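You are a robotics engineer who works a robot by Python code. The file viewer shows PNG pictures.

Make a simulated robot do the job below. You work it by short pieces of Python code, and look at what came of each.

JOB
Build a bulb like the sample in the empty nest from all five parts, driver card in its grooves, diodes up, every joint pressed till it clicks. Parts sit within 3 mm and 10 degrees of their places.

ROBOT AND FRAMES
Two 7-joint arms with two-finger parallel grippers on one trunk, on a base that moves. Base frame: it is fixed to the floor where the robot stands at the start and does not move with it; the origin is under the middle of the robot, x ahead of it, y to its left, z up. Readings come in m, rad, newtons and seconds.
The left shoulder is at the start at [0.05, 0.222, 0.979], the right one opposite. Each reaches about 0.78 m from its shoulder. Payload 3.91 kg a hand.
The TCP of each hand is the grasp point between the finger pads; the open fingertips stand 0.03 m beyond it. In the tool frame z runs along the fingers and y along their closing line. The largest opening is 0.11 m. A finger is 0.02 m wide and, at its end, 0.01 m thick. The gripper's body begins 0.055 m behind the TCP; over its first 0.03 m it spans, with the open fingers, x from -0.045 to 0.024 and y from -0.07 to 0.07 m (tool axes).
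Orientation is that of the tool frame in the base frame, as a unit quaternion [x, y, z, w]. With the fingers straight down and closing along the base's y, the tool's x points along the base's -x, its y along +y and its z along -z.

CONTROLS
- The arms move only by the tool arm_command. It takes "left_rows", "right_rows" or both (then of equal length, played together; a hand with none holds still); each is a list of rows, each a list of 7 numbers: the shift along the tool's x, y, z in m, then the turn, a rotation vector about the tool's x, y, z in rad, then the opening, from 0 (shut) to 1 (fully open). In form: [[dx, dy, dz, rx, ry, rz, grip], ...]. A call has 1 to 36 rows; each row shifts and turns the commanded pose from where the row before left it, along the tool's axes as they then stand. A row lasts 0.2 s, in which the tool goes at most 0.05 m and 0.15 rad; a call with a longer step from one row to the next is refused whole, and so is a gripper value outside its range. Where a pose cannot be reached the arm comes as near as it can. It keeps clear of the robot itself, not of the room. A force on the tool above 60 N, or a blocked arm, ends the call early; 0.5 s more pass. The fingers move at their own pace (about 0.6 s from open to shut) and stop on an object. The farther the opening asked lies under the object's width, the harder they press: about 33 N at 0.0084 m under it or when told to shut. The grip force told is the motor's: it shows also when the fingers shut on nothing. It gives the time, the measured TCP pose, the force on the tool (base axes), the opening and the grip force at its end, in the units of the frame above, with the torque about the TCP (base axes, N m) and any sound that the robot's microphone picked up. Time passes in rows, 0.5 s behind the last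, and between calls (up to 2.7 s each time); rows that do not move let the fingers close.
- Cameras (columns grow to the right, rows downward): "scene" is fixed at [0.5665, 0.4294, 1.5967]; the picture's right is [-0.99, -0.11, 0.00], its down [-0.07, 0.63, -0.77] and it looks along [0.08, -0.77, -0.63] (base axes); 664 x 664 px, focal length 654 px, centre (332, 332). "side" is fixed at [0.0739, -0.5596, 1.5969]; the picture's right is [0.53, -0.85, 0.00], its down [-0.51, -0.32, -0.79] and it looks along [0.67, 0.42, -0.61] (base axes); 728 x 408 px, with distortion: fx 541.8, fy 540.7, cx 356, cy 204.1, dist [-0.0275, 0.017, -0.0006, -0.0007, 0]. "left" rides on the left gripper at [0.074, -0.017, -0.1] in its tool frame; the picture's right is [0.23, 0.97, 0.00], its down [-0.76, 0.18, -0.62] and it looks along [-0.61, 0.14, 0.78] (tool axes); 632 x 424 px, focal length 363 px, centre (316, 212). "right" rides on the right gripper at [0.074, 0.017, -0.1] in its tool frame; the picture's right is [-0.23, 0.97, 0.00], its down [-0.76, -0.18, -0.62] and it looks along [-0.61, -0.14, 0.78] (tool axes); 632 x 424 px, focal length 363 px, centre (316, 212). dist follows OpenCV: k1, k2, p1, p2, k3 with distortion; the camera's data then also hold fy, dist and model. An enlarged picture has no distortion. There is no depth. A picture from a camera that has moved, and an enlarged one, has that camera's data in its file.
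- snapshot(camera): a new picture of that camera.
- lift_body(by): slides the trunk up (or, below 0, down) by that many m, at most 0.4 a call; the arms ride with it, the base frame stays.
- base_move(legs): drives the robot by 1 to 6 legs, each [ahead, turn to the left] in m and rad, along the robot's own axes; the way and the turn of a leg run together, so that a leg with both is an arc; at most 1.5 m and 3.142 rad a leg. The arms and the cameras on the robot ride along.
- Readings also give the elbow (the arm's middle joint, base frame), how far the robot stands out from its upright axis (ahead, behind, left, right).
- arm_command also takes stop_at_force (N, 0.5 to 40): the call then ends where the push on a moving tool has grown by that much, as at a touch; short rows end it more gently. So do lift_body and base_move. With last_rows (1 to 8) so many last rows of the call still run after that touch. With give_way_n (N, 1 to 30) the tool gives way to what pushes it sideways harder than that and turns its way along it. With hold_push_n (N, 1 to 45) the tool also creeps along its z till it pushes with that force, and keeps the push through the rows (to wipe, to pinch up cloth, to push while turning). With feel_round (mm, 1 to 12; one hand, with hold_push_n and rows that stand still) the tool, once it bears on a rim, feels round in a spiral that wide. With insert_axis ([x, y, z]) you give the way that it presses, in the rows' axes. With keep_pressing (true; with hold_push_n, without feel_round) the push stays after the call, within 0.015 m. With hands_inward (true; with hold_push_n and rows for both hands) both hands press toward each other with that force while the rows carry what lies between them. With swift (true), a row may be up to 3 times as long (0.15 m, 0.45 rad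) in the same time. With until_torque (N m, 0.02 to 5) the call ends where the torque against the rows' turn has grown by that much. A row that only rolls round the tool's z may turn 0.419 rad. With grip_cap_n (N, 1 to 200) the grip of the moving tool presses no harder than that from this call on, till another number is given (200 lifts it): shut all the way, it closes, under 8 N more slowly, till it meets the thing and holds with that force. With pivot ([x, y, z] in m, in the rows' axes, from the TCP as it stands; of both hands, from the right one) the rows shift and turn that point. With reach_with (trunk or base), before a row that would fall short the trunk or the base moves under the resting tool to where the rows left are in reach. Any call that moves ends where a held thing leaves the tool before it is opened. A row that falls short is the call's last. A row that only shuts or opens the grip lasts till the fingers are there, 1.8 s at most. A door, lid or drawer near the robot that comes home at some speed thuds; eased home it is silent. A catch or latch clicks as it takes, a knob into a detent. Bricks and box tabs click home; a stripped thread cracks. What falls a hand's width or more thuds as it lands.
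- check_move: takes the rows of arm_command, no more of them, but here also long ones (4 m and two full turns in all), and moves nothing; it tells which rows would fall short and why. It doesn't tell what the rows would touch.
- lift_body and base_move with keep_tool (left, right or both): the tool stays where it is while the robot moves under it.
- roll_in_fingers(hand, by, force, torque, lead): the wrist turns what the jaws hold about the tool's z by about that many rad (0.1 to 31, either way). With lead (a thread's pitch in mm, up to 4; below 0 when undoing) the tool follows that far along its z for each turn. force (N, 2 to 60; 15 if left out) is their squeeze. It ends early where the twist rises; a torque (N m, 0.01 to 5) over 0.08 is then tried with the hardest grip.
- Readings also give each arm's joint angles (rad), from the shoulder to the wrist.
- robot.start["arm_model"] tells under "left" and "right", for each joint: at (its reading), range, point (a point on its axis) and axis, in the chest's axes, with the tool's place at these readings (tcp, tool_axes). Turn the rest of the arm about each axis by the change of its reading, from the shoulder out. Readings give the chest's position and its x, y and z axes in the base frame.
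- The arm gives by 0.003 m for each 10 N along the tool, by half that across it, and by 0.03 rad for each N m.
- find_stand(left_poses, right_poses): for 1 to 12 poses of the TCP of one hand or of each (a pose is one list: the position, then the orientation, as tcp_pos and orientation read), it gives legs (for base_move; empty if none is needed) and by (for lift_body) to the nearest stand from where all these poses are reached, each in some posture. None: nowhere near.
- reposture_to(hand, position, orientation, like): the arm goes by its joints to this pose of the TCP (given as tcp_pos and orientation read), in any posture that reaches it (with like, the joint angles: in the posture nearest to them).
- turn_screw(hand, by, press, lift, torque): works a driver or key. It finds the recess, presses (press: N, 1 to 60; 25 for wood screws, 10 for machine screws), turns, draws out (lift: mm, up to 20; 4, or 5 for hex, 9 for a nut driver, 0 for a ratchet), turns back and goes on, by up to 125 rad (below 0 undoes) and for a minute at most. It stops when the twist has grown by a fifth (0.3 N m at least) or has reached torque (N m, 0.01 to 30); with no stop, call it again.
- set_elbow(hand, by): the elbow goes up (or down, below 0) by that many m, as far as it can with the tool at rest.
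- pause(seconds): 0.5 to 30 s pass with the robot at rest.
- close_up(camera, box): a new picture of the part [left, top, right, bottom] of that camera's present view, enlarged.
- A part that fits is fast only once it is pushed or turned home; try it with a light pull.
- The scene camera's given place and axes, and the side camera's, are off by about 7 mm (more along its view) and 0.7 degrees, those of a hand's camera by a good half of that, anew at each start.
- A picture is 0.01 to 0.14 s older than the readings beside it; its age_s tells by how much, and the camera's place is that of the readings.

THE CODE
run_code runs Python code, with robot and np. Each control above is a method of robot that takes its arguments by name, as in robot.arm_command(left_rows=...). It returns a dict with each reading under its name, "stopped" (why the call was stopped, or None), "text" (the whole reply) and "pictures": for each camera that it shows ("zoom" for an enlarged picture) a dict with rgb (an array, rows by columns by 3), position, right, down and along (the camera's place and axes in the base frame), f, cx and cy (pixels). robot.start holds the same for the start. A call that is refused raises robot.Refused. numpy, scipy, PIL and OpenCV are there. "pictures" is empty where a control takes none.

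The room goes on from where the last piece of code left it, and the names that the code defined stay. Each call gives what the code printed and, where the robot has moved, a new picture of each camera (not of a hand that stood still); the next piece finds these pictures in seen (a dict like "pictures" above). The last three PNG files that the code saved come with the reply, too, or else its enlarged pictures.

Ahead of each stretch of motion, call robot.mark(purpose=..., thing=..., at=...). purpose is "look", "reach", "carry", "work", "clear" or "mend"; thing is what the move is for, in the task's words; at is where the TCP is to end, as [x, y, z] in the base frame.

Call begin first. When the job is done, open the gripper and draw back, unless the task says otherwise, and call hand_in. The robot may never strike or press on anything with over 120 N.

Request:
begin()

```text
The code runs in /workdir/runs/start0.
time_s: 0.0
left_tcp_pos: [0.4015, 0.0356, 1.0482]
left_orientation: [-0.001, 1.0, 0.0, 0.0]
left_ft_force: [0.2, 0.1, -1.1]
left_torque: [0.01, 0.02, 0.03]
left_finger_gap: 0.11
left_grip_force: 0.0
left_joint angles: [2.011, 0.251, -1.285, 1.389, 1.958, -2.011, 1.29]
left_elbow: [0.3159, 0.28, 1.1107]
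right_tcp_pos: [0.2937, -0.2778, 1.0848]
right_orientation: [0.0, 1.0, 0.001, -0.001]
right_ft_force: [0.7, 0.9, -1.0]
right_torque: [0.01, -0.03, 0.0]
right_finger_gap: 0.1099
right_grip_force: 0.1
right_joint angles: [2.787, 1.004, -1.997, 1.836, -0.789, 2.011, -2.269]
right_elbow: [0.1169, -0.4616, 1.14]
trunk travel left (down, up): [-0.221, 0.262]
robot x, y, heading: [0.0006, 0.002, 0.001]
stands out: [0.447, 0.293, 0.346, 0.533]
chest position: [0.0001, -0.0005, 0.9778]
chest axes: [[1.0, 0.0, 0.0], [0.0, 1.0, 0.0], [0.0, 0.0, 1.0]]
at 0 s; pictures: scene, right, left, side
```

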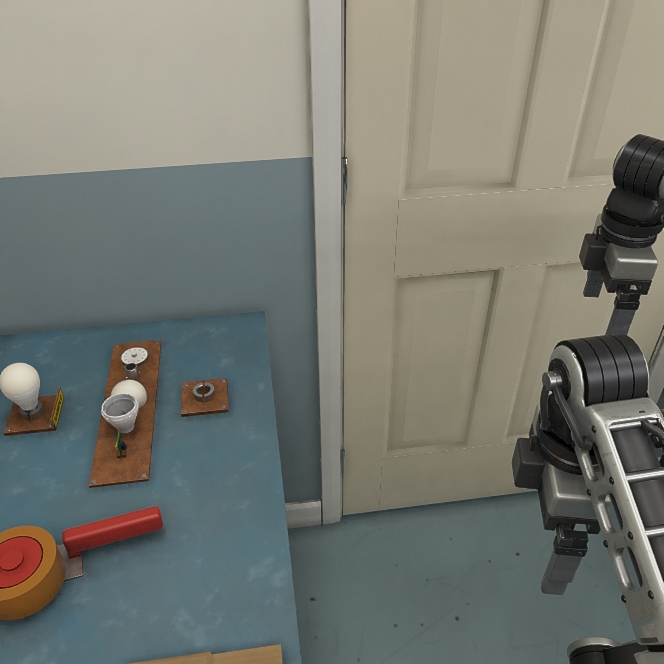

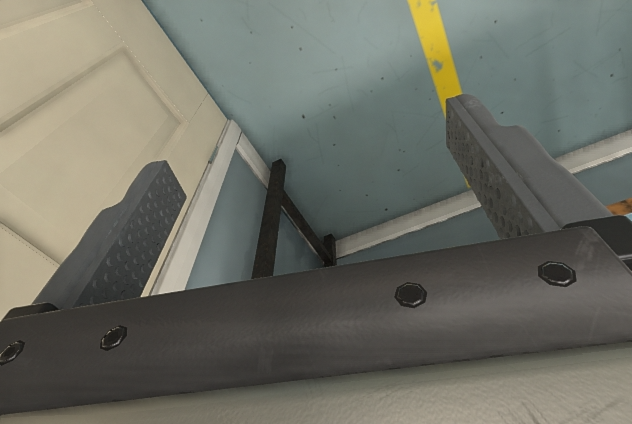

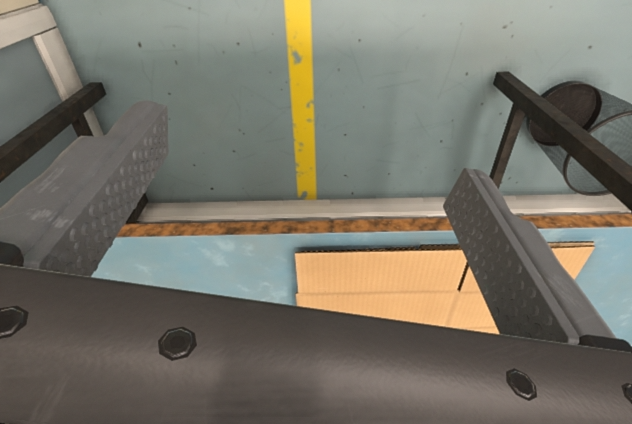

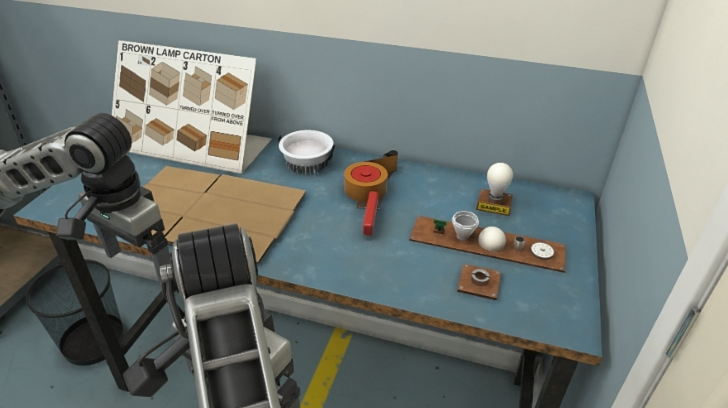

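```python
from PIL import Image
import json
print(robot.start.keys())
print(robot.start['text'])
print(robot.start['arm_model'])
for k,v in robot.start['pictures'].items():
    print(k,{a:b for a,b in v.items() if a!='rgb'})
r=robot.close_up(camera='scene',box=[70,330,240,500])
zs=r['pictures']['zoom']; print({a:b for a,b in zs.items() if a!='rgb'}, zs['rgb'].shape)
r=robot.close_up(camera='side',box=[400,150,580,310])
zd=r['pictures']['zoom']; print({a:b for a,b in zd.items() if a!='rgb'}, zd['rgb'].shape)
```

```text
dict_keys(['stopped', 'text', 'time_s', 'left_tcp_pos', 'left_orientation', 'left_ft_force', 'left_torque', 'left_finger_gap', 'left_grip_force', 'left_joint angles', 'left_elbow', 'right_tcp_pos', 'right_orientation', 'right_ft_force', 'right_torque', 'right_finger_gap', 'right_grip_force', 'right_joint angles', 'right_elbow', 'trunk travel left (down, up)', 'robot x, y, heading', 'stands out', 'chest position', 'chest axes', 'pictures', 'arm_model'])
time_s: 0.0
left_tcp_pos: [0.4015, 0.0356, 1.0482]
left_orientation: [-0.001, 1.0, 0.0, 0.0]
left_ft_force: [0.2, 0.1, -1.1]
left_torque: [0.01, 0.02, 0.03]
left_finger_gap: 0.11
left_grip_force: 0.0
left_joint angles: [2.011, 0.251, -1.285, 1.389, 1.958, -2.011, 1.29]
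left_elbow: [0.3159, 0.28, 1.1107]
right_tcp_pos: [0.2937, -0.2778, 1.0848]
right_orientation: [0.0, 1.0, 0.001, -0.001]
right_ft_force: [0.7, 0.9, -1.0]
right_torque: [0.01, -0.03, 0.0]
right_finger_gap: 0.1099
right_grip_force: 0.1
right_joint angles: [2.787, 1.004, -1.997, 1.836, -0.789, 2.011, -2.269]
right_elbow: [0.1169, -0.4616, 1.14]
trunk travel left (down, up): [-0.221, 0.262]
robot x, y, heading: [0.0006, 0.002, 0.001]
stands out: [0.447, 0.293, 0.346, 0.533]
chest position: [0.0001, -0.0005, 0.9778]
chest axes: [[1.0, 0.0, 0.0], [0.0, 1.0, 0.0], [0.0, 0.0, 1.0]]
{'left': {'at': [2.01149, 0.25203, -1.28509, 1.39015, 1.95878, -2.0101, 1.28962], 'range': [[-1.15192, 2.96706], [-0.40143, 2.56563], [-2.56563, 2.56563], [0.03491, 2.51327], [-2.86234, 2.86234], [-2.00713, 2.00713], [-3.00197, 3.00197]], 'point': [[0.05, 0.1578, 0.0], [0.05, 0.2222, 0.0], [0.1282, 0.2445, 0.0369], [0.3126, 0.2779, 0.1301], [0.3527, 0.206, 0.1761], [0.4021, 0.0358, 0.2594], [0.4021, 0.0358, 0.2044]], 'axis': [[0.0, -1.0, 0.0], [-0.4265, 0.0, 0.9045], [-0.8759, -0.2494, -0.413], [0.4728, -0.273, -0.8378], [-0.252, 0.8692, -0.4254], [-0.9605, -0.2784, 0.0003], [0.0002, 0.0002, 1.0]], 'slides': [False, False, False, False, False, False, False], 'tcp': [0.402, 0.0357, 0.0694], 'tool_axes': [[-1.0, -0.0009, 0.0002], [-0.0009, 1.0, -0.0002], [-0.0002, -0.0002, -1.0]]}, 'right': {'at': [2.78816, 1.00287, -1.99666, 1.83539, -0.78837, 2.00992, -2.26893], 'range': [[-1.15192, 2.96706], [-0.40143, 2.56563], [-2.56563, 2.56563], [0.03491, 2.51327], [-2.86234, 2.86234], [-2.00713, 2.00713], [-3.00197, 3.00197]], 'point': [[0.05, -0.1578, 0.0], [0.05, -0.2222, 0.0], [0.0666, -0.2975, 0.045], [0.1185, -0.4633, 0.1617], [0.1791, -0.4132, 0.2137], [0.2931, -0.2774, 0.297], [0.2931, -0.2774, 0.242]], 'axis':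 [[0.0, -1.0, 0.0], [0.9382, 0.0, -0.3461], [0.1862, -0.8431, 0.5046], [-0.7338, 0.2222, 0.642], [0.5819, 0.6932, 0.4253], [-0.7659, 0.6429, 0.0001], [0.0, 0.0002, -1.0]], 'slides': [False, False, False, False, False, False, False], 'tcp': [0.2931, -0.2774, 0.107], 'tool_axes': [[-1.0, 0.0002, 0.0], [0.0002, 1.0, 0.0002], [0.0, 0.0002, -1.0]]}}
scene {'position': array([0.5665, 0.4294, 1.5967]), 'right': array([-0.9944, -0.1054,  0.    ]), 'down': array([-0.0668,  0.6302, -0.7736]), 'along': array([ 0.0815, -0.7693, -0.6337]), 'f': 654.0, 'cx': 332.0, 'cy': 332.0, 'age_s': 0.013}
right {'position': array([ 0.22  , -0.2602,  1.1865]), 'right': array([ 0.2278,  0.9737, -0.    ]), 'down': array([ 0.7619, -0.1781,  0.6228]), 'along': array([ 0.6064, -0.1419, -0.7824]), 'f': 363.1, 'cx': 316.0, 'cy': 212.0, 'age_s': 0.037}
left {'position': array([0.3268, 0.0182, 1.1481]), 'right': array([-2.275e-01,  9.737e-01, -5.000e-04]), 'down': array([0.7626, 0.1784, 0.6218]), 'along': array([ 0.6056,  0.1412, -0.7831]), 'f': 363.1, 'cx': 316.0, 'cy': 212.0, 'age_s': 0.028}
side {'position': array([ 0.0739, -0.5596,  1.5969]), 'right': array([ 0.5339, -0.8455,  0.    ]), 'down': array([-0.5134, -0.3242, -0.7945]), 'along': array([ 0.6718,  0.4242, -0.6072]), 'f': 541.8, 'cx': 356.0, 'cy': 204.1, 'fy': 540.7, 'dist': array([-0.0275,  0.017 , -0.0006, -0.0007,  0.    ]), 'model': 'radial', 'age_s': 0.031}
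{'position': array([0.5665, 0.4294, 1.5967]), 'right': array([-0.9944, -0.1054,  0.    ]), 'down': array([-0.0668,  0.6302, -0.7736]), 'along': array([ 0.0815, -0.7693, -0.6337]), 'f': 2554.3, 'cx': 1023.3, 'cy': 7.8, 'age_s': 0.013} (664, 664, 3)
{'position': array([ 0.0739, -0.5596,  1.5969]), 'right': array([ 0.5339, -0.8455,  0.    ]), 'down': array([-0.5134, -0.3242, -0.7945]), 'along': array([ 0.6718,  0.4242, -0.6072]), 'f': 1373.4, 'cx': 22.3, 'cy': 137.8, 'age_s': 0.031} (409, 728, 3)
at 0 s; pictures: 002_zoom.png, 003_zoom.png
```

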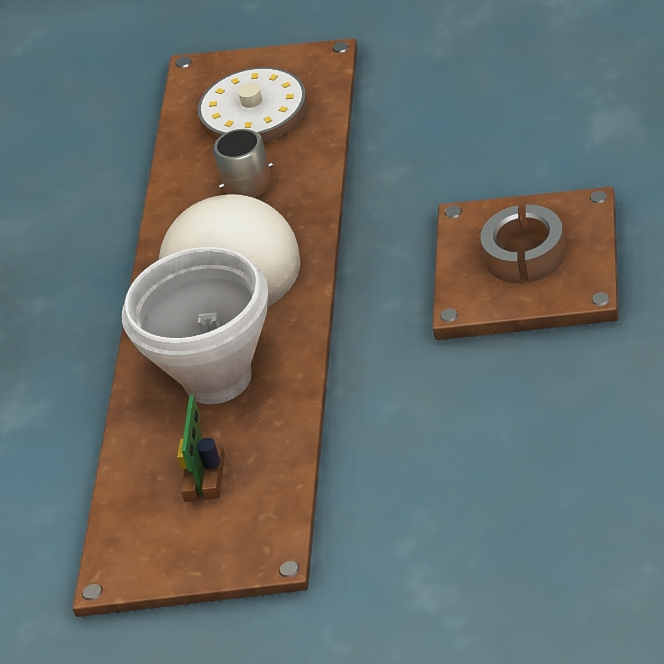

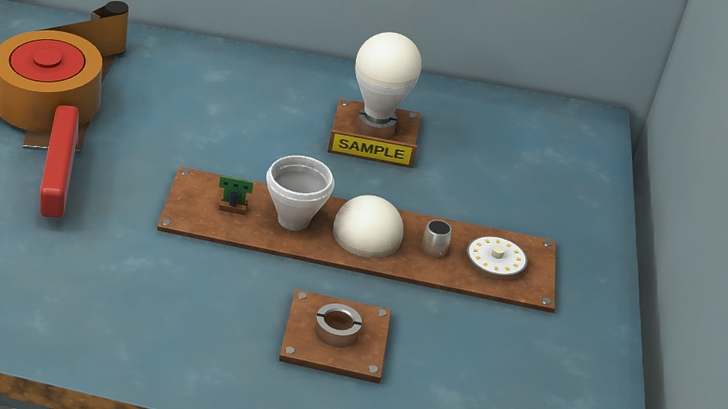

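```python
Z={}
def zoom(cam,box,name=None,save=True):
    r=robot.close_up(camera=cam,box=box); p=r['pictures']['zoom']
    if name: Z[name]=p
    return p
a=zoom('scene',[85,380,155,470],'s_house')
b=zoom('scene',[105,338,165,398],'s_cap')
c=zoom('scene',[175,365,235,425],'s_nest')
```

```text
at 0 s; pictures: 004_zoom.png, 005_zoom.png, 006_zoom.png
```

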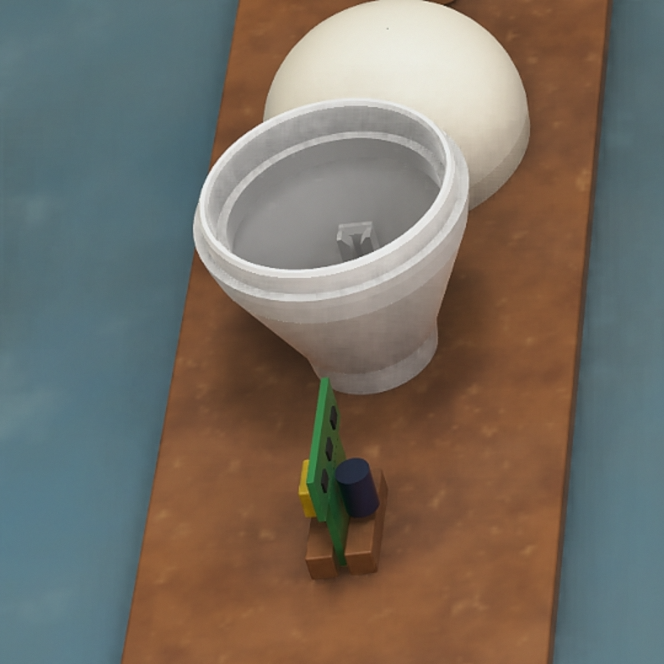

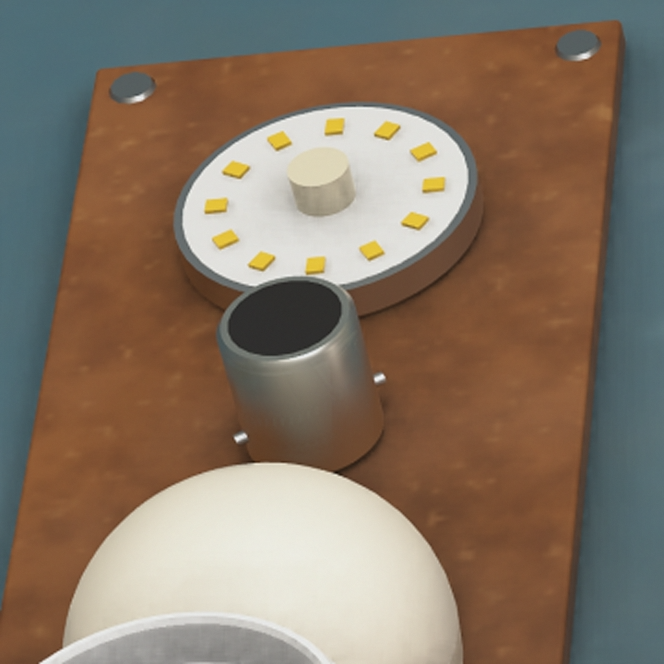

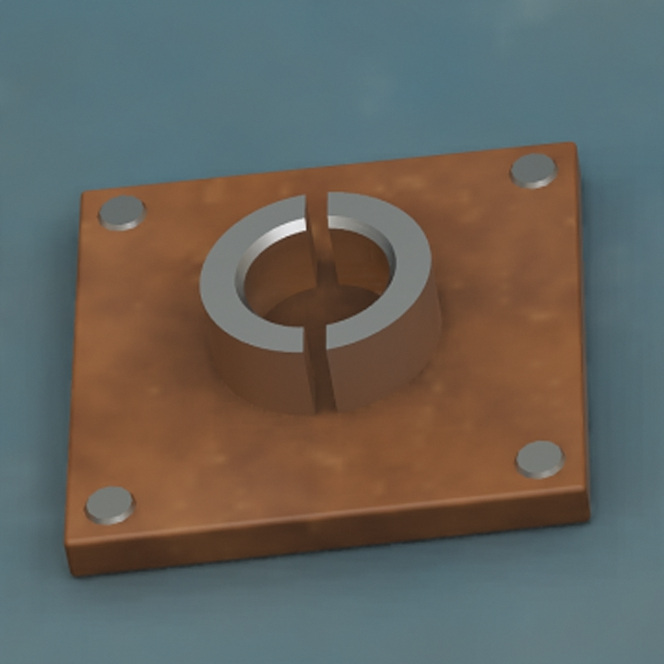

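```python
a=zoom('side',[425,203,515,253],'d_house')
b=zoom('side',[450,155,560,217],'d_sample')
c=zoom('scene',[0,355,80,440],'s_sample')
```

```text
at 0 s; pictures: 007_zoom.png, 008_zoom.png, 009_zoom.png
```

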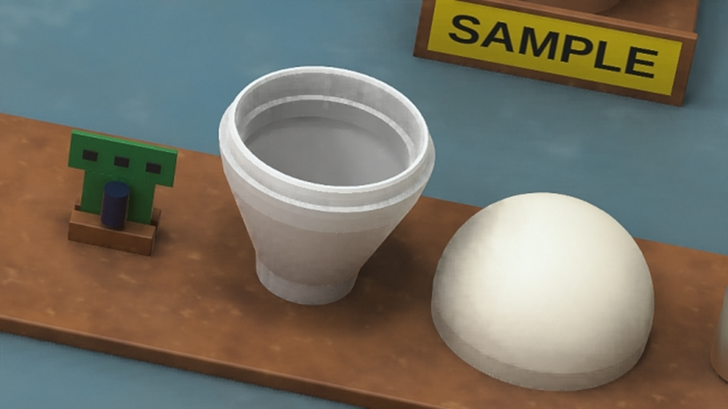

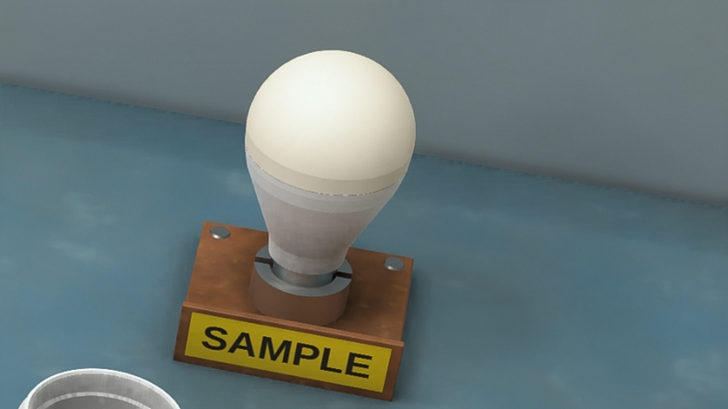

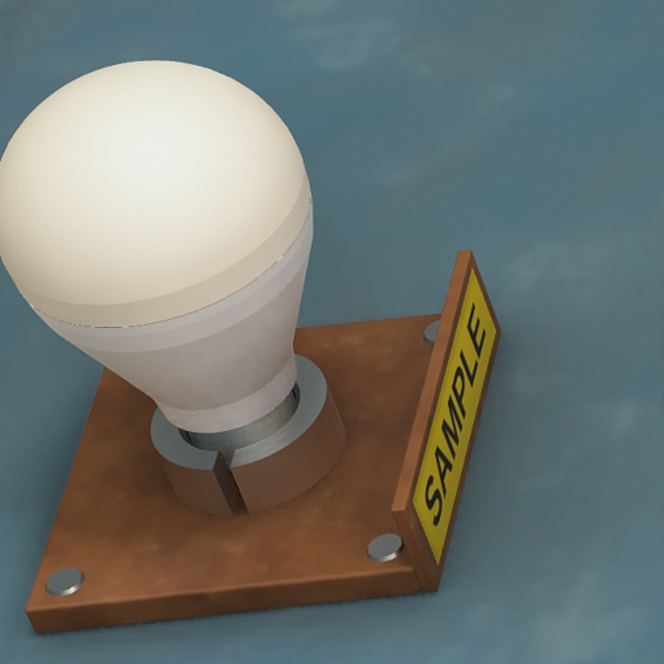

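```python
a=zoom('side',[500,228,570,268],'d_cap')
b=zoom('side',[445,260,515,300],'d_nest')
c=zoom('side',[405,208,475,248],'d_card')
```

```text
at 0 s; pictures: 010_zoom.png, 011_zoom.png, 012_zoom.png
```

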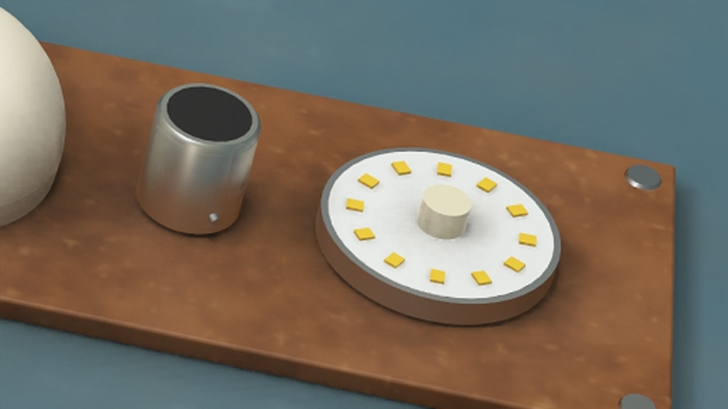

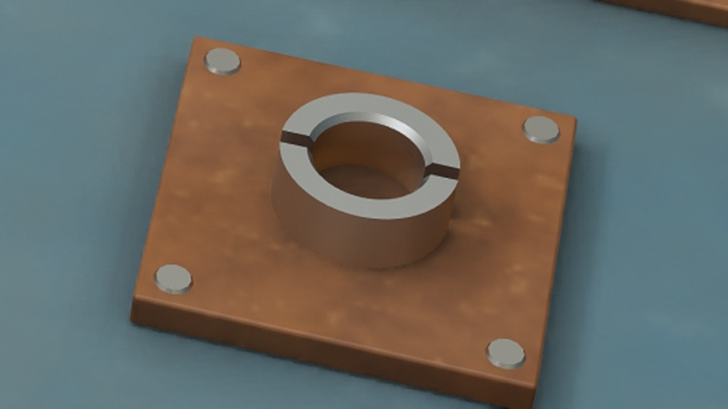

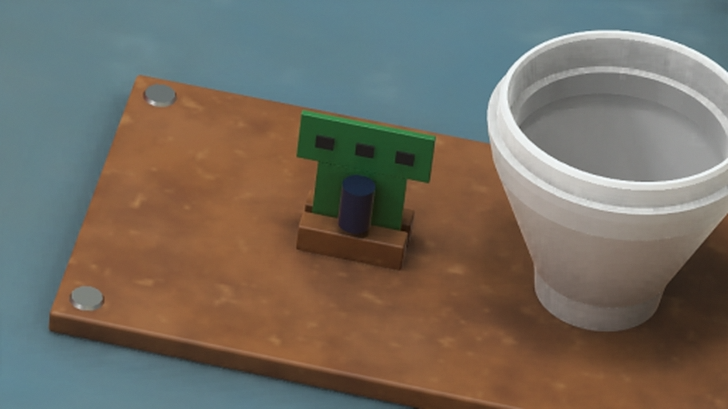

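```python
import cv2
from scipy.spatial.transform import Rotation as Rot
from scipy.optimize import least_squares
np.set_printoptions(precision=4,suppress=True,linewidth=150)
def ray(p,u,v):
    fy=p.get('fy',p['f'])
    x=(u-p['cx'])/p['f']; y=(v-p['cy'])/fy
    if 'dist' in p and p['dist'] is not None:
        K=np.array([[p['f'],0,p['cx']],[0,fy,p['cy']],[0,0,1]])
        x,y=cv2.undistortPoints(np.array([[[u,v]]],float),K,np.array(p['dist']))[0,0]
    d=np.array(p['right'])*x+np.array(p['down'])*y+np.array(p['along'])
    return np.array(p['position'],float),d/np.linalg.norm(d)
def proj(p,X):
    X=np.atleast_2d(X)-np.array(p['position'])
    z=X@np.array(p['along']); 
    return np.stack([p['cx']+p['f']*(X@np.array(p['right']))/z, p['cy']+p.get('fy',p['f'])*(X@np.array(p['down']))/z],1)
def tri(obs):
    A=np.zeros((3,3));b=np.zeros(3);rs=[]
    for p,u,v in obs:
        o,d=ray(p,u,v);M=np.eye(3)-np.outer(d,d);A+=M;b+=M@o;rs.append((o,M))
    X=np.linalg.solve(A,b)
    return X,[round(float(np.linalg.norm(M@(X-o))),4) for o,M in rs]
def onz(p,u,v,z):
    o,d=ray(p,u,v);return o+d*(z-o[2])/d[2]
Z['s_all']=zs;Z['d_all']=zd
F={
'nest_r_far_left':[('s_nest',109,502),('d_nest',222,60)],
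'nest_r_far_right':[('s_nest',121,210),('d_nest',541,128)],
'nest_r_near_left':[('s_nest',539,457),('d_nest',173,277)],
'nest_r_near_right':[('s_nest',533,168),('d_nest',506,352)],
'nest_top':[('s_nest',316,271),('d_nest',370,155)],
'tray_far_left':[('s_all',92,591),('d_card',160,95)],
'tray_near_left':[('s_all',289,568),('d_card',87,297)],
'tray_far_right':[('s_cap',131,86),('d_cap',643,176)],
'tray_near_right':[('s_cap',577,43),('d_all',546,300)],
'knob':[('s_cap',320,166),('d_cap',446,200)],
'cap_top':[('s_cap',285,317),('d_cap',209,113)],
'house_top':[('s_house',327,188),('d_house',329,129)],
'card_tl':[('s_house',311,483),('d_card',303,112)],
'card_tr':[('s_house',325,379),('d_card',434,137)],
'pin':[('s_cap',382,378),('d_cap',213,217)],
}
P={}
for k,o in F.items():
    P[k],e=tri([(Z[n],u,v) for n,u,v in o]);print(k,P[k],e)
```

```text
nest_r_far_left [ 0.8975 -0.3125  0.7959] [0.0034, 0.0034]
nest_r_far_right [ 0.9138 -0.376   0.7955] [0.0037, 0.0037]
nest_r_near_left [ 0.8345 -0.3288  0.7958] [0.0034, 0.0034]
nest_r_near_right [ 0.8507 -0.3924  0.7955] [0.0036, 0.0036]
nest_top [ 0.8742 -0.3526  0.8088] [0.0037, 0.0037]
tray_far_left [ 0.9944 -0.1544  0.7944] [0.0032, 0.0032]
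tray_near_left [ 0.9219 -0.1731  0.7944] [0.0032, 0.0032]
tray_far_right [ 1.0746 -0.4673  0.793 ] [0.0042, 0.0042]
tray_near_right [ 1.0017 -0.4857  0.7934] [0.0041, 0.0041]
knob [ 1.0273 -0.4353  0.8068] [0.0042, 0.0042]
cap_top [ 1.0133 -0.3859  0.8188] [0.004, 0.004]
house_top [ 0.9852 -0.2675  0.8445] [0.0038, 0.0038]
card_tl [ 0.9676 -0.2005  0.8271] [0.0036, 0.0036]
card_tr [ 0.975  -0.2287  0.8271] [0.0037, 0.0037]
pin [ 1.0038 -0.3935  0.7997] [0.0042, 0.0042]
at 0 s; pictures: none, as the robot has not moved
```

```python
S=robot.start['pictures']['scene'];D=robot.start['pictures']['side']
print('corner',tri([(S,264,311),(D,602,357)]))
zt=0.785
for uv in [(264,311),(284,500),(300,660)]: print('edge s',onz(S,*uv,zt))
for uv in [(602,357),(400,311),(260,277),(595,195),(15,215)]: print('edge d',onz(D,*uv,zt))
for uv in [(290,527),(322,524),(345,516),(510,494)]: print('wall floor',onz(S,*uv,0))
print('tape handle',tri([(S,160,517),(D,368,230)]))
print('sample top',tri([(S,19,375),(D,500,170)]))
```

```text
corner (array([ 0.8187, -0.612 ,  0.7855]), [0.0034, 0.0034])
edge s [ 0.8158 -0.6086  0.785 ]
edge s [ 0.7004 -0.1553  0.785 ]
edge s [0.6433 0.0734 0.785 ]
edge d [ 0.8235 -0.6134  0.785 ]
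edge d [ 0.7255 -0.2504  0.785 ]
edge d [0.6509 0.0431 0.785 ]
edge d [ 1.328 -0.485  0.785]
edge d [0.4943 0.6819 0.785 ]
wall floor [ 0.7982 -0.6321  0.    ]
wall floor [ 0.7095 -0.6514  0.    ]
wall floor [ 0.647  -0.6848  0.    ]
wall floor [ 0.1686 -0.8124  0.    ]
tape handle (array([ 0.8661, -0.0882,  0.8171]), [0.0033, 0.0033])
sample top (array([ 1.1467, -0.2794,  0.8855]), [0.0048, 0.0048])
at 0 s; pictures: none, as the robot has not moved
```

```python
TH=np.radians(14.4); nA=np.array([np.cos(TH),np.sin(TH),0]); nB=np.array([-np.sin(TH),np.cos(TH),0]); UP=np.array([0,0,1.])
def ab(p): p=np.array(p,float); return np.array([p@nA,p@nB,p[2]])
def W(a,b,z): return a*nA+b*nB+z*UP
for k in P: print(k,ab(P[k]))
def Rdown(psi):
    psi=np.radians(psi); x=np.array([np.cos(psi),np.sin(psi),0]); z=-UP; return np.stack([x,np.cross(z,x),z],1)
def pose(p,psi): return list(map(float,p))+list(map(float,Rot.from_matrix(Rdown(psi)).as_quat()))
poses=[pose(W(.888,-.625,.84),39),pose(W(.76,-.5585,.84),104),pose(W(.76,-.5585,.97),104),pose(W(.888,-.677,.83),104),pose(W(.888,-.677,.95),104),pose(W(.888,-.449,.85),104),pose(W(.888,-.449,.95),104)]
r=robot.find_stand(right_poses=poses);print(r['text'])
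# occlusion by left arm
def segdist(p0,p1,q0,q1):
    t=np.linspace(0,1,60)[:,None];A=p0+(p1-p0)*t;B=q0+(q1-q0)*np.linspace(0,1,200)[:,None]
    return np.min(np.linalg.norm(A[:,None]-B[None],axis=2))
caps=[([.316,.28,1.11],[.402,.036,1.238],.055),([.402,.036,1.238],[.402,.036,1.12],.055),([.41,-.034,1.115],[.41,.106,1.115],.035),([.33,.02,1.13],[.33,.02,1.17],.03),([.402,-.025,1.1],[.402,-.025,1.02],.012)]
for h in [-15,-10,0,10,15,20,25,30]:
  for sa in [.44,.47]:
    hd=TH+np.radians(h);Rz=Rot.from_euler('z',hd).as_matrix()
    c=W(sa,-.41,0)-Rz@np.array([.05,-.222,0])
    out=[]
    for tgt in [W(.76,-.5585,.80),W(.76,-.5585,.87),W(.888,-.45,.82),W(.888,-.677,.8)]:
        out.append(min(segdist(c+Rz@np.array(a),c+Rz@np.array(b),S['position'],tgt)-rr for a,b,rr in caps))
    print(h,sa,ab(c)[:2],np.array(out))
```

```text
nest_r_far_left [ 0.7916 -0.5259  0.7959]
nest_r_far_right [ 0.7916 -0.5914  0.7955]
nest_r_near_left [ 0.7265 -0.526   0.7958]
nest_r_near_right [ 0.7264 -0.5916  0.7955]
nest_top [ 0.759  -0.5589  0.8088]
tray_far_left [ 0.9248 -0.3969  0.7944]
tray_near_left [ 0.8498 -0.397   0.7944]
tray_far_right [ 0.9246 -0.7198  0.793 ]
tray_near_right [ 0.8495 -0.7196  0.7934]
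knob [ 0.8867 -0.6771  0.8068]
cap_top [ 0.8855 -0.6258  0.8188]
house_top [ 0.8877 -0.5041  0.8445]
card_tl [ 0.8874 -0.4348  0.8271]
card_tr [ 0.8875 -0.464   0.8271]
pin [ 0.8744 -0.6308  0.7997]
legs: [[0.0, -0.278], [0.546, 0.0], [0.0, 0.278]]
by: 0.1
-15 0.44 [ 0.4492 -0.1826] [ 0.0292  0.0216 -0.002  -0.02  ]
-15 0.47 [ 0.4792 -0.1826] [ 0.0572  0.0513  0.0273 -0.0108]
-10 0.44 [ 0.4293 -0.1827] [ 0.0107  0.0099 -0.0211 -0.0081]
-10 0.47 [ 0.4593 -0.1827] [ 0.0405  0.0396  0.008  -0.0165]
0 0.44 [ 0.39  -0.188] [-0.0208  0.0012 -0.0542 -0.0241]
0 0.47 [ 0.42  -0.188] [ 0.0087  0.0174 -0.0288  0.0044]
10 0.44 [ 0.3522 -0.2001] [-0.0178 -0.0085 -0.0243 -0.016 ]
10 0.47 [ 0.3822 -0.2001] [ 0.0038  0.0177 -0.0525 -0.0124]
15 0.44 [ 0.3342 -0.2085] [-0.0304 -0.0098 -0.0045  0.0089]
15 0.47 [ 0.3642 -0.2085] [-0.0076  0.0048 -0.0333 -0.0009]
20 0.44 [ 0.3171 -0.2185] [-0.0148  0.0064  0.0222  0.0368]
20 0.47 [ 0.3471 -0.2185] [-0.0159  0.0048 -0.0067  0.0204]
25 0.44 [ 0.3009 -0.2299] [0.0143 0.0319 0.0532 0.0665]
25 0.47 [ 0.3309 -0.2299] [-0.0016  0.0192  0.0249  0.0464]
30 0.44 [ 0.2857 -0.2427] [0.0466 0.0614 0.0861 0.0974]
30 0.47 [ 0.3157 -0.2427] [0.025  0.0427 0.058  0.0751]
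at 0 s; pictures: scene, side
```

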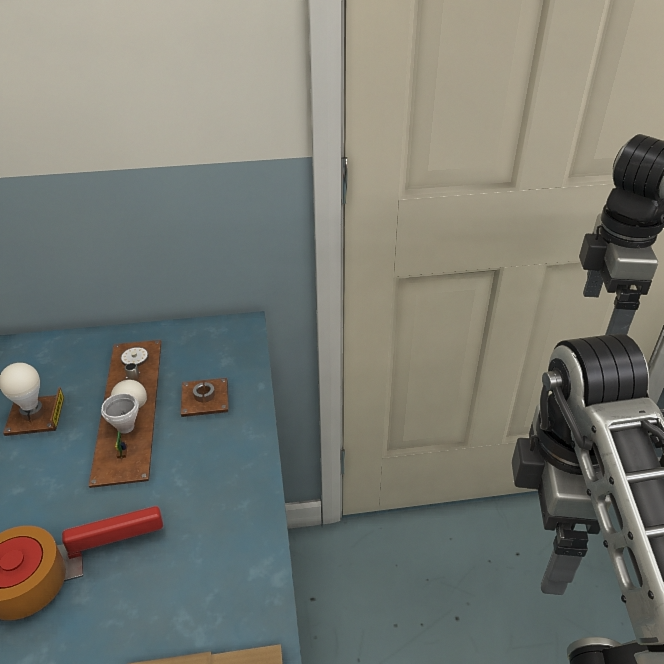

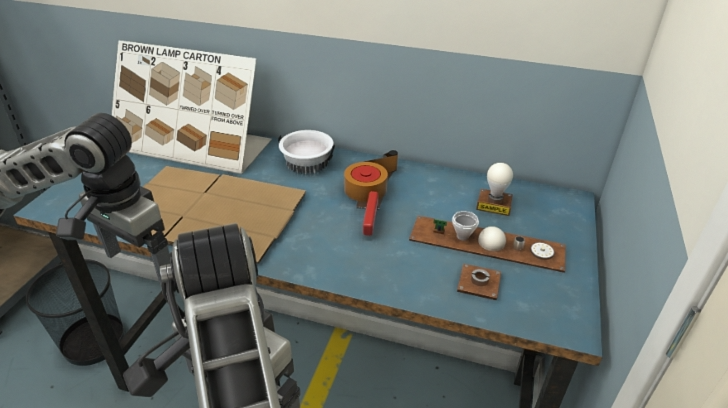

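```python
AM=robot.start['arm_model']['right']
q0=np.array(AM['at']);QR=np.array(AM['range'])
def fk(q):
    Rm=np.eye(3);t=np.zeros(3);pts=[]
    for i in range(7):
        p=np.array(AM['point'][i]);a=np.array(AM['axis'][i]);a=a/np.linalg.norm(a)
        pts.append(Rm@p+t)
        Ri=Rot.from_rotvec(a*(q[i]-q0[i])).as_matrix()
        t=t+Rm@(p-Ri@p);Rm=Rm@Ri
    return Rm@np.array(AM['tcp'])+t,Rm@np.array(AM['tool_axes']).T,np.array(pts)
def ik(p,Rt,qs):
    def f(q):
        x,Rm,_=fk(q)
        return np.r_[(x-p),0.3*Rot.from_matrix(Rm@Rt.T).as_rotvec(),0.003*(q-qs)]
    s=least_squares(f,np.clip(qs,QR[:,0]+1e-3,QR[:,1]-1e-3),bounds=(QR[:,0],QR[:,1]))
    return s.x,np.linalg.norm(s.fun[:6])
def sim(ca,cb,h,zc,way):
    hd=TH+np.radians(h);Rz=Rot.from_euler('z',hd).as_matrix();c=W(ca,cb,zc)
    q=q0.copy();p=c+Rz@fk(q)[0];psi=180+np.degrees(hd)
    for pt,ps in way:
        worst=0;eb=0
        for s in np.linspace(0,1,13)[1:]:
            q,e=ik(Rz.T@(p+(pt-p)*s-c),Rz.T@Rdown(psi+(ps-psi)*s),q);worst=max(worst,e)
            el=ab(c+Rz@fk(q)[2][3]);eb=min(eb,el[1])
        p,psi=pt,ps
        print(ab(pt),ps,q.round(2),round(worst,4),'elbow',el.round(3),round(eb,3))
way=[(W(.888,-.625,.90),39),(W(.888,-.625,.84),39),(W(.76,-.5585,.84),104),(W(.888,-.504,.92),104),(W(.76,-.5585,.95),104),(W(.888,-.449,.85),104),(W(.888,-.677,.83),104),(W(.888,-.677,.92),104)]
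for st in [(.44,-.19,-10,.978),(.44,-.19,-10,1.03),(.42,-.2,0,.978)]:
    print(st);sim(*st,way)
```

```text
(0.44, -0.19, -10, 0.978)
[ 0.888 -0.625  0.9  ] 39 [ 2.31  0.7  -2.5   1.26 -0.93  1.41 -0.36] 0.0 elbow [ 0.601 -0.629  1.124] -0.668
[ 0.888 -0.625  0.84 ] 39 [ 2.22  0.72 -2.52  1.32 -0.97  1.27 -0.33] 0.0 elbow [ 0.609 -0.636  1.104] -0.636
[ 0.76   -0.5585  0.84  ] 104 [ 2.5   1.07 -2.51  2.03 -1.24  1.34 -1.02] 0.0 elbow [ 0.509 -0.687  1.091] -0.687
[ 0.888 -0.504  0.92 ] 104 [ 2.3   0.6  -2.28  1.45 -0.96  1.44 -1.15] 0.0 elbow [ 0.619 -0.605  1.137] -0.682
[ 0.76   -0.5585  0.95  ] 104 [ 2.66  1.02 -2.38  1.89 -1.05  1.61 -1.08] 0.0 elbow [ 0.497 -0.676  1.12 ] -0.676
[ 0.888 -0.449  0.85 ] 104 [ 2.19  0.52 -2.28  1.57 -1.01  1.25 -0.97] 0.0 elbow [ 0.649 -0.589  1.121] -0.671
[ 0.888 -0.677  0.83 ] 104 [ 2.09  0.81 -2.38  1.17 -1.08  1.36 -1.58] 0.0 elbow [ 0.605 -0.655  1.072] -0.655
[ 0.888 -0.677  0.92 ] 104 [ 2.22  0.76 -2.35  1.06 -1.04  1.56 -1.62] 0.0 elbow [ 0.602 -0.642  1.103] -0.654
(0.44, -0.19, -10, 1.03)
[ 0.888 -0.625  0.9  ] 39 [ 2.22  0.73 -2.5   1.32 -0.98  1.3  -0.33] 0.0 elbow [ 0.607 -0.637  1.157] -0.671
[ 0.888 -0.625  0.84 ] 39 [ 2.11  0.73 -2.52  1.34 -1.01  1.16 -0.31] 0.0 elbow [ 0.619 -0.641  1.134] -0.641
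[ 0.76   -0.5585  0.84  ] 104 [ 2.38  1.07 -2.55  2.04 -1.35  1.2  -0.99] 0.0 elbow [ 0.523 -0.69   1.129] -0.69
[ 0.888 -0.504  0.92 ] 104 [ 2.21  0.62 -2.3   1.52 -1.03  1.33 -1.11] 0.0 elbow [ 0.627 -0.613  1.17 ] -0.684
[ 0.76   -0.5585  0.95  ] 104 [ 2.58  1.07 -2.42  1.97 -1.15  1.5  -1.05] 0.0 elbow [ 0.501 -0.684  1.153] -0.684
[ 0.888 -0.449  0.85 ] 104 [ 2.08  0.52 -2.3   1.59 -1.1   1.15 -0.93] 0.0 elbow [ 0.662 -0.592  1.148] -0.679
[ 0.888 -0.677  0.83 ] 104 [ 1.98  0.82 -2.37  1.18 -1.11  1.25 -1.57] 0.0 elbow [ 0.612 -0.658  1.102] -0.658
[ 0.888 -0.677  0.92 ] 104 [ 2.14  0.81 -2.34  1.14 -1.08  1.45 -1.59] 0.0 elbow [ 0.601 -0.652  1.135] -0.658
(0.42, -0.2, 0, 0.978)
[ 0.888 -0.625  0.9  ] 39 [ 2.44  0.95 -2.53  1.38 -1.08  1.48 -0.26] 0.0 elbow [ 0.602 -0.657  1.107] -0.676
[ 0.888 -0.625  0.84 ] 39 [ 2.34  0.98 -2.56  1.44 -1.12  1.34 -0.23] 0.0 elbow [ 0.608 -0.663  1.088] -0.663
[ 0.76   -0.5585  0.84  ] 104 [ 2.66  1.38 -2.56  2.11 -1.38  1.56 -0.93] 0.0 elbow [ 0.516 -0.712  1.029] -0.712
[ 0.888 -0.504  0.92 ] 104 [ 2.39  0.81 -2.34  1.55 -1.04  1.48 -1.06] 0.0 elbow [ 0.628 -0.628  1.125] -0.707
[ 0.76   -0.5585  0.95  ] 104 [ 2.8   1.26 -2.41  1.96 -1.15  1.79 -0.96] 0.0 elbow [ 0.519 -0.701  1.071] -0.701
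[ 0.888 -0.449  0.85 ] 104 [ 2.25  0.73 -2.33  1.67 -1.09  1.29 -0.89] 0.0 elbow [ 0.659 -0.61   1.112] -0.697
[ 0.888 -0.677  0.83 ] 104 [ 2.24  1.06 -2.45  1.29 -1.2   1.4  -1.5 ] 0.0 elbow [ 0.602 -0.676  1.062] -0.676
[ 0.888 -0.677  0.92 ] 104 [ 2.37  1.   -2.41  1.19 -1.15  1.61 -1.54] 0.0 elbow [ 0.6   -0.665  1.091] -0.675
at 0 s; pictures: none, as the robot has not moved
```

```python
def arc(st,L,th):
    x,y,h=st
    if abs(th)<1e-6: return (x+L*np.cos(h),y+L*np.sin(h),h)
    R_=L/th;return (x+R_*(np.sin(h+th)-np.sin(h)),y-R_*(np.cos(h+th)-np.cos(h)),h+th)
goal=W(.44,-.182,0);GH=0.075
s=least_squares(lambda v:np.array(arc(arc((0,0,0),v[0],v[1]),v[0],v[2]))-[goal[0],goal[1],GH],[.24,-.3,.3]).x
print(s,goal)
robot.mark(purpose='reach',thing='bayonet cap',at=list(map(float,W(.886,-.626,.84))))
last=robot.base_move(legs=[[float(s[0]),float(s[1])]]);print(last['text'])
```

```text
[ 0.2394 -0.3192  0.3942] [ 0.4714 -0.0669  0.    ]
time_s: 1.9
left_tcp_pos: [0.6202, -0.1343, 1.0485]
left_orientation: [0.162, 0.987, 0.0, 0.001]
left_ft_force: [-0.4, 0.7, 0.2]
left_torque: [0.03, 0.05, -0.05]
left_finger_gap: 0.11
left_grip_force: 0.0
left_joint angles: [2.011, 0.251, -1.285, 1.391, 1.958, -2.011, 1.292]
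left_elbow: [0.612, 0.1248, 1.1103]
right_tcp_pos: [0.4157, -0.3967, 1.0843]
right_orientation: [0.163, 0.987, -0.001, 0.0]
right_ft_force: [0.7, -0.8, -0.5]
right_torque: [0.04, 0.03, 0.0]
right_finger_gap: 0.1099
right_grip_force: 0.1
right_joint angles: [2.787, 1.004, -1.997, 1.836, -0.789, 2.011, -2.269]
right_elbow: [0.1928, -0.513, 1.1382]
trunk travel left (down, up): [-0.221, 0.262]
robot x, y, heading: [0.2313, -0.039, -0.329]
stands out: [0.447, 0.293, 0.345, 0.534]
chest position: [0.2272, -0.0393, 0.9777]
chest axes: [[0.9468, -0.3219, -0.0002], [0.3219, 0.9468, 0.0002], [0.0002, -0.0003, 1.0]]
at 2 s; pictures: scene, right, left, side
```

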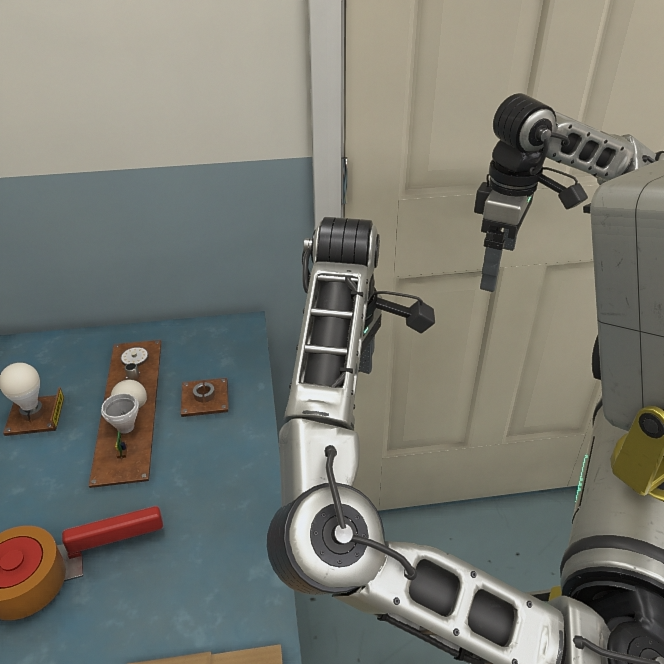

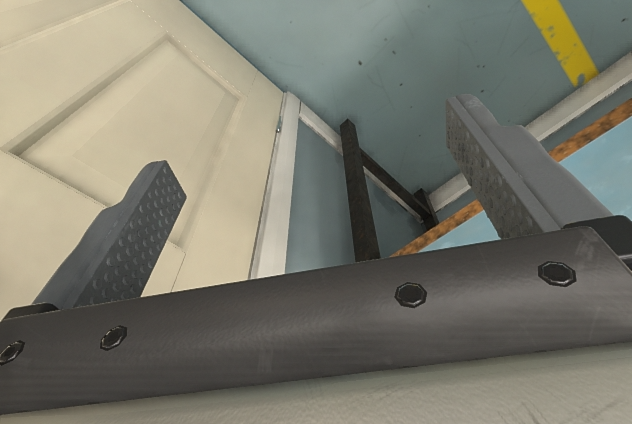

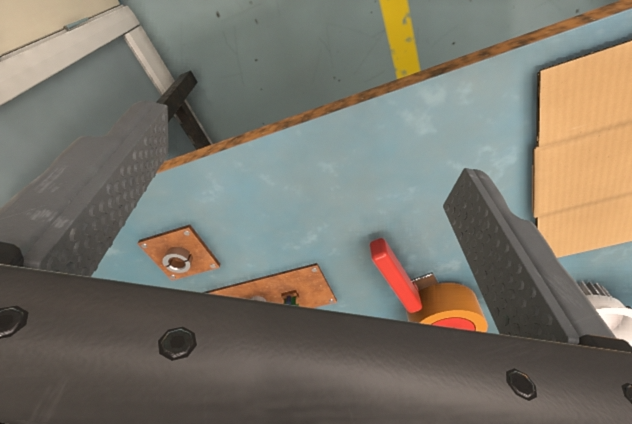

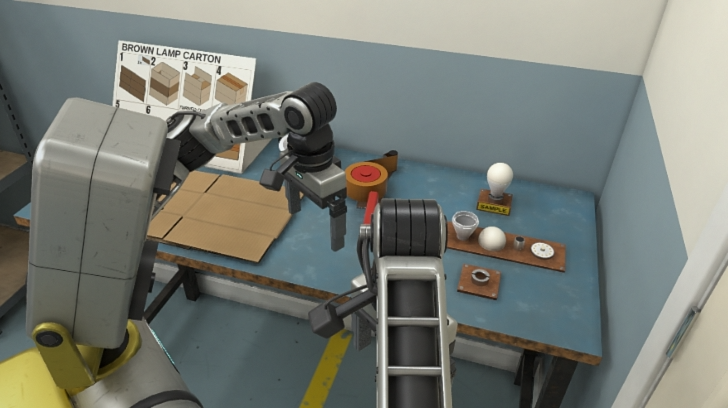

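```python
print(arc((0.229,-0.039,-0.328),0.247,0.39))
last=robot.base_move(legs=[[0.247,0.39]]);print(last['text'])
print(ab(last['chest position']),ab(last['right_elbow']))
```

```text
(np.float64(0.4722700360163868), np.float64(-0.0715470497373892), 0.062)
time_s: 4.0
left_tcp_pos: [0.8708, -0.0122, 1.0493]
left_orientation: [-0.031, 1.0, 0.0, 0.0]
left_ft_force: [-0.1, 0.2, 0.6]
left_torque: [-0.03, 0.0, -0.01]
left_finger_gap: 0.11
left_grip_force: 0.0
left_joint angles: [2.012, 0.251, -1.283, 1.391, 1.96, -2.011, 1.292]
left_elbow: [0.7684, 0.224, 1.1086]
right_tcp_pos: [0.7817, -0.3297, 1.0853]
right_orientation: [-0.03, 1.0, 0.0, 0.0]
right_ft_force: [0.8, -0.1, 0.0]
right_torque: [-0.02, 0.01, 0.0]
right_finger_gap: 0.1099
right_grip_force: 0.1
right_joint angles: [2.786, 1.004, -1.995, 1.838, -0.789, 2.009, -2.267]
right_elbow: [0.619, -0.5281, 1.1411]
trunk travel left (down, up): [-0.221, 0.262]
robot x, y, heading: [0.4735, -0.0724, 0.055]
stands out: [0.447, 0.293, 0.346, 0.533]
chest position: [0.4725, -0.0719, 0.9782]
chest axes: [[0.9982, 0.0599, -0.0001], [-0.0599, 0.9982, 0.0], [0.0001, 0.0001, 1.0]]
[ 0.4398 -0.1871  0.9782] [ 0.4682 -0.6654  1.1411]
at 4 s; pictures: scene, right, left, side
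```

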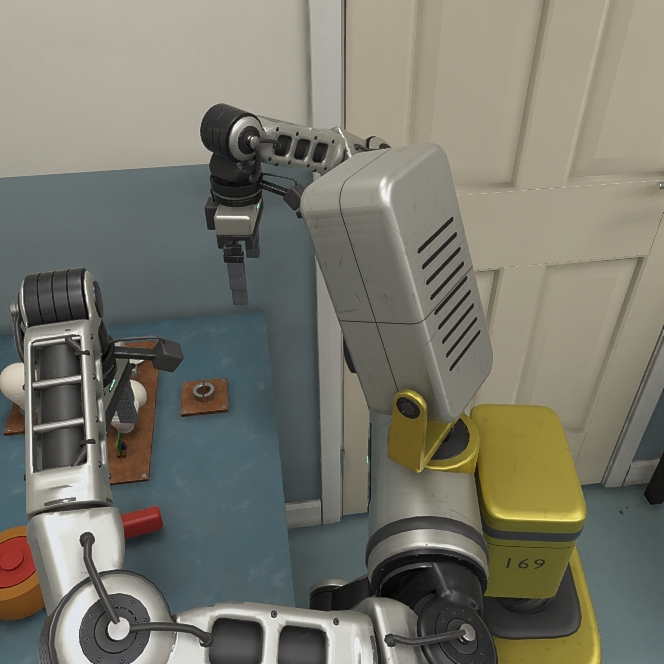

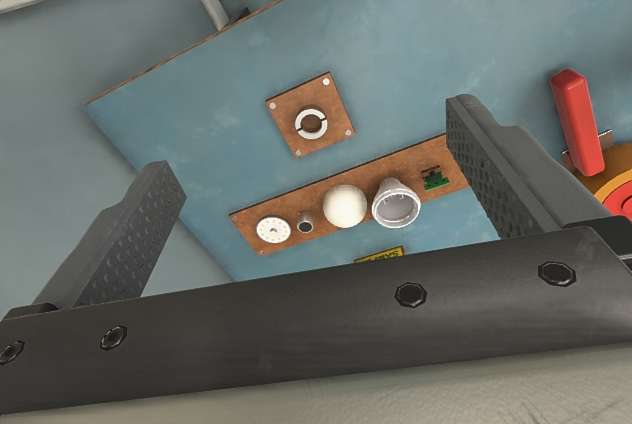

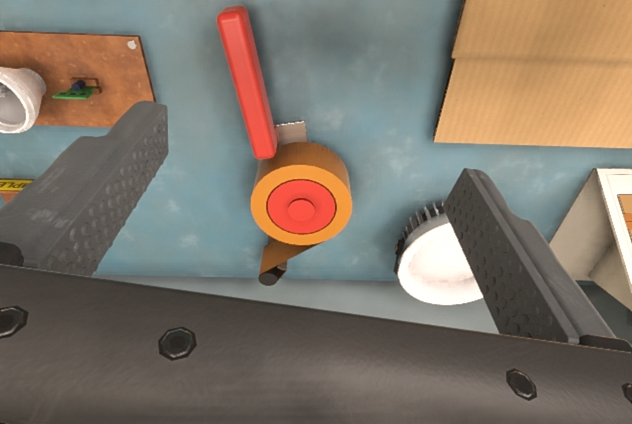

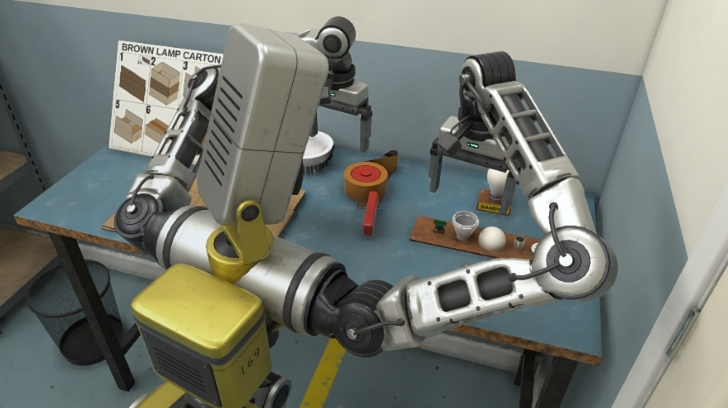

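```python
V={}
def keep(name):
    V[name]=dict(pic=seen['right'],p=np.array(last['right_tcp_pos']),q=np.array(last['right_orientation']),j=np.array(last['right_joint angles']))
keep('v0')
print(last['right_tcp_pos'],last['right_orientation'])
print({a:b for a,b in seen['right'].items() if a!='rgb'})
a=zoom('right',[240,65,382,160],'v0_nest')
b=zoom('right',[360,160,470,234],'v0_house')
c=zoom('right',[222,190,332,264],'v0_cap')
print({a:b for a,b in c.items() if a!='rgb'})
```

```text
[0.7817, -0.3297, 1.0853] [-0.03, 1.0, 0.0, 0.0]
{'position': array([ 0.708 , -0.3174,  1.1866]), 'right': array([ 0.1674,  0.9859, -0.0002]), 'down': array([ 0.7719, -0.1309,  0.6222]), 'along': array([ 0.6134, -0.1042, -0.7829]), 'f': 363.1, 'cx': 316.0, 'cy': 212.0, 'age_s': 0.036}
{'position': array([ 0.708 , -0.3174,  1.1866]), 'right': array([ 0.1674,  0.9859, -0.0002]), 'down': array([ 0.7719, -0.1309,  0.6222]), 'along': array([ 0.6134, -0.1042, -0.7829]), 'f': 2080.5, 'cx': 539.5, 'cy': 126.1, 'age_s': 0.036}
at 4 s; pictures: 019_zoom.png, 020_zoom.png, 021_zoom.png
```

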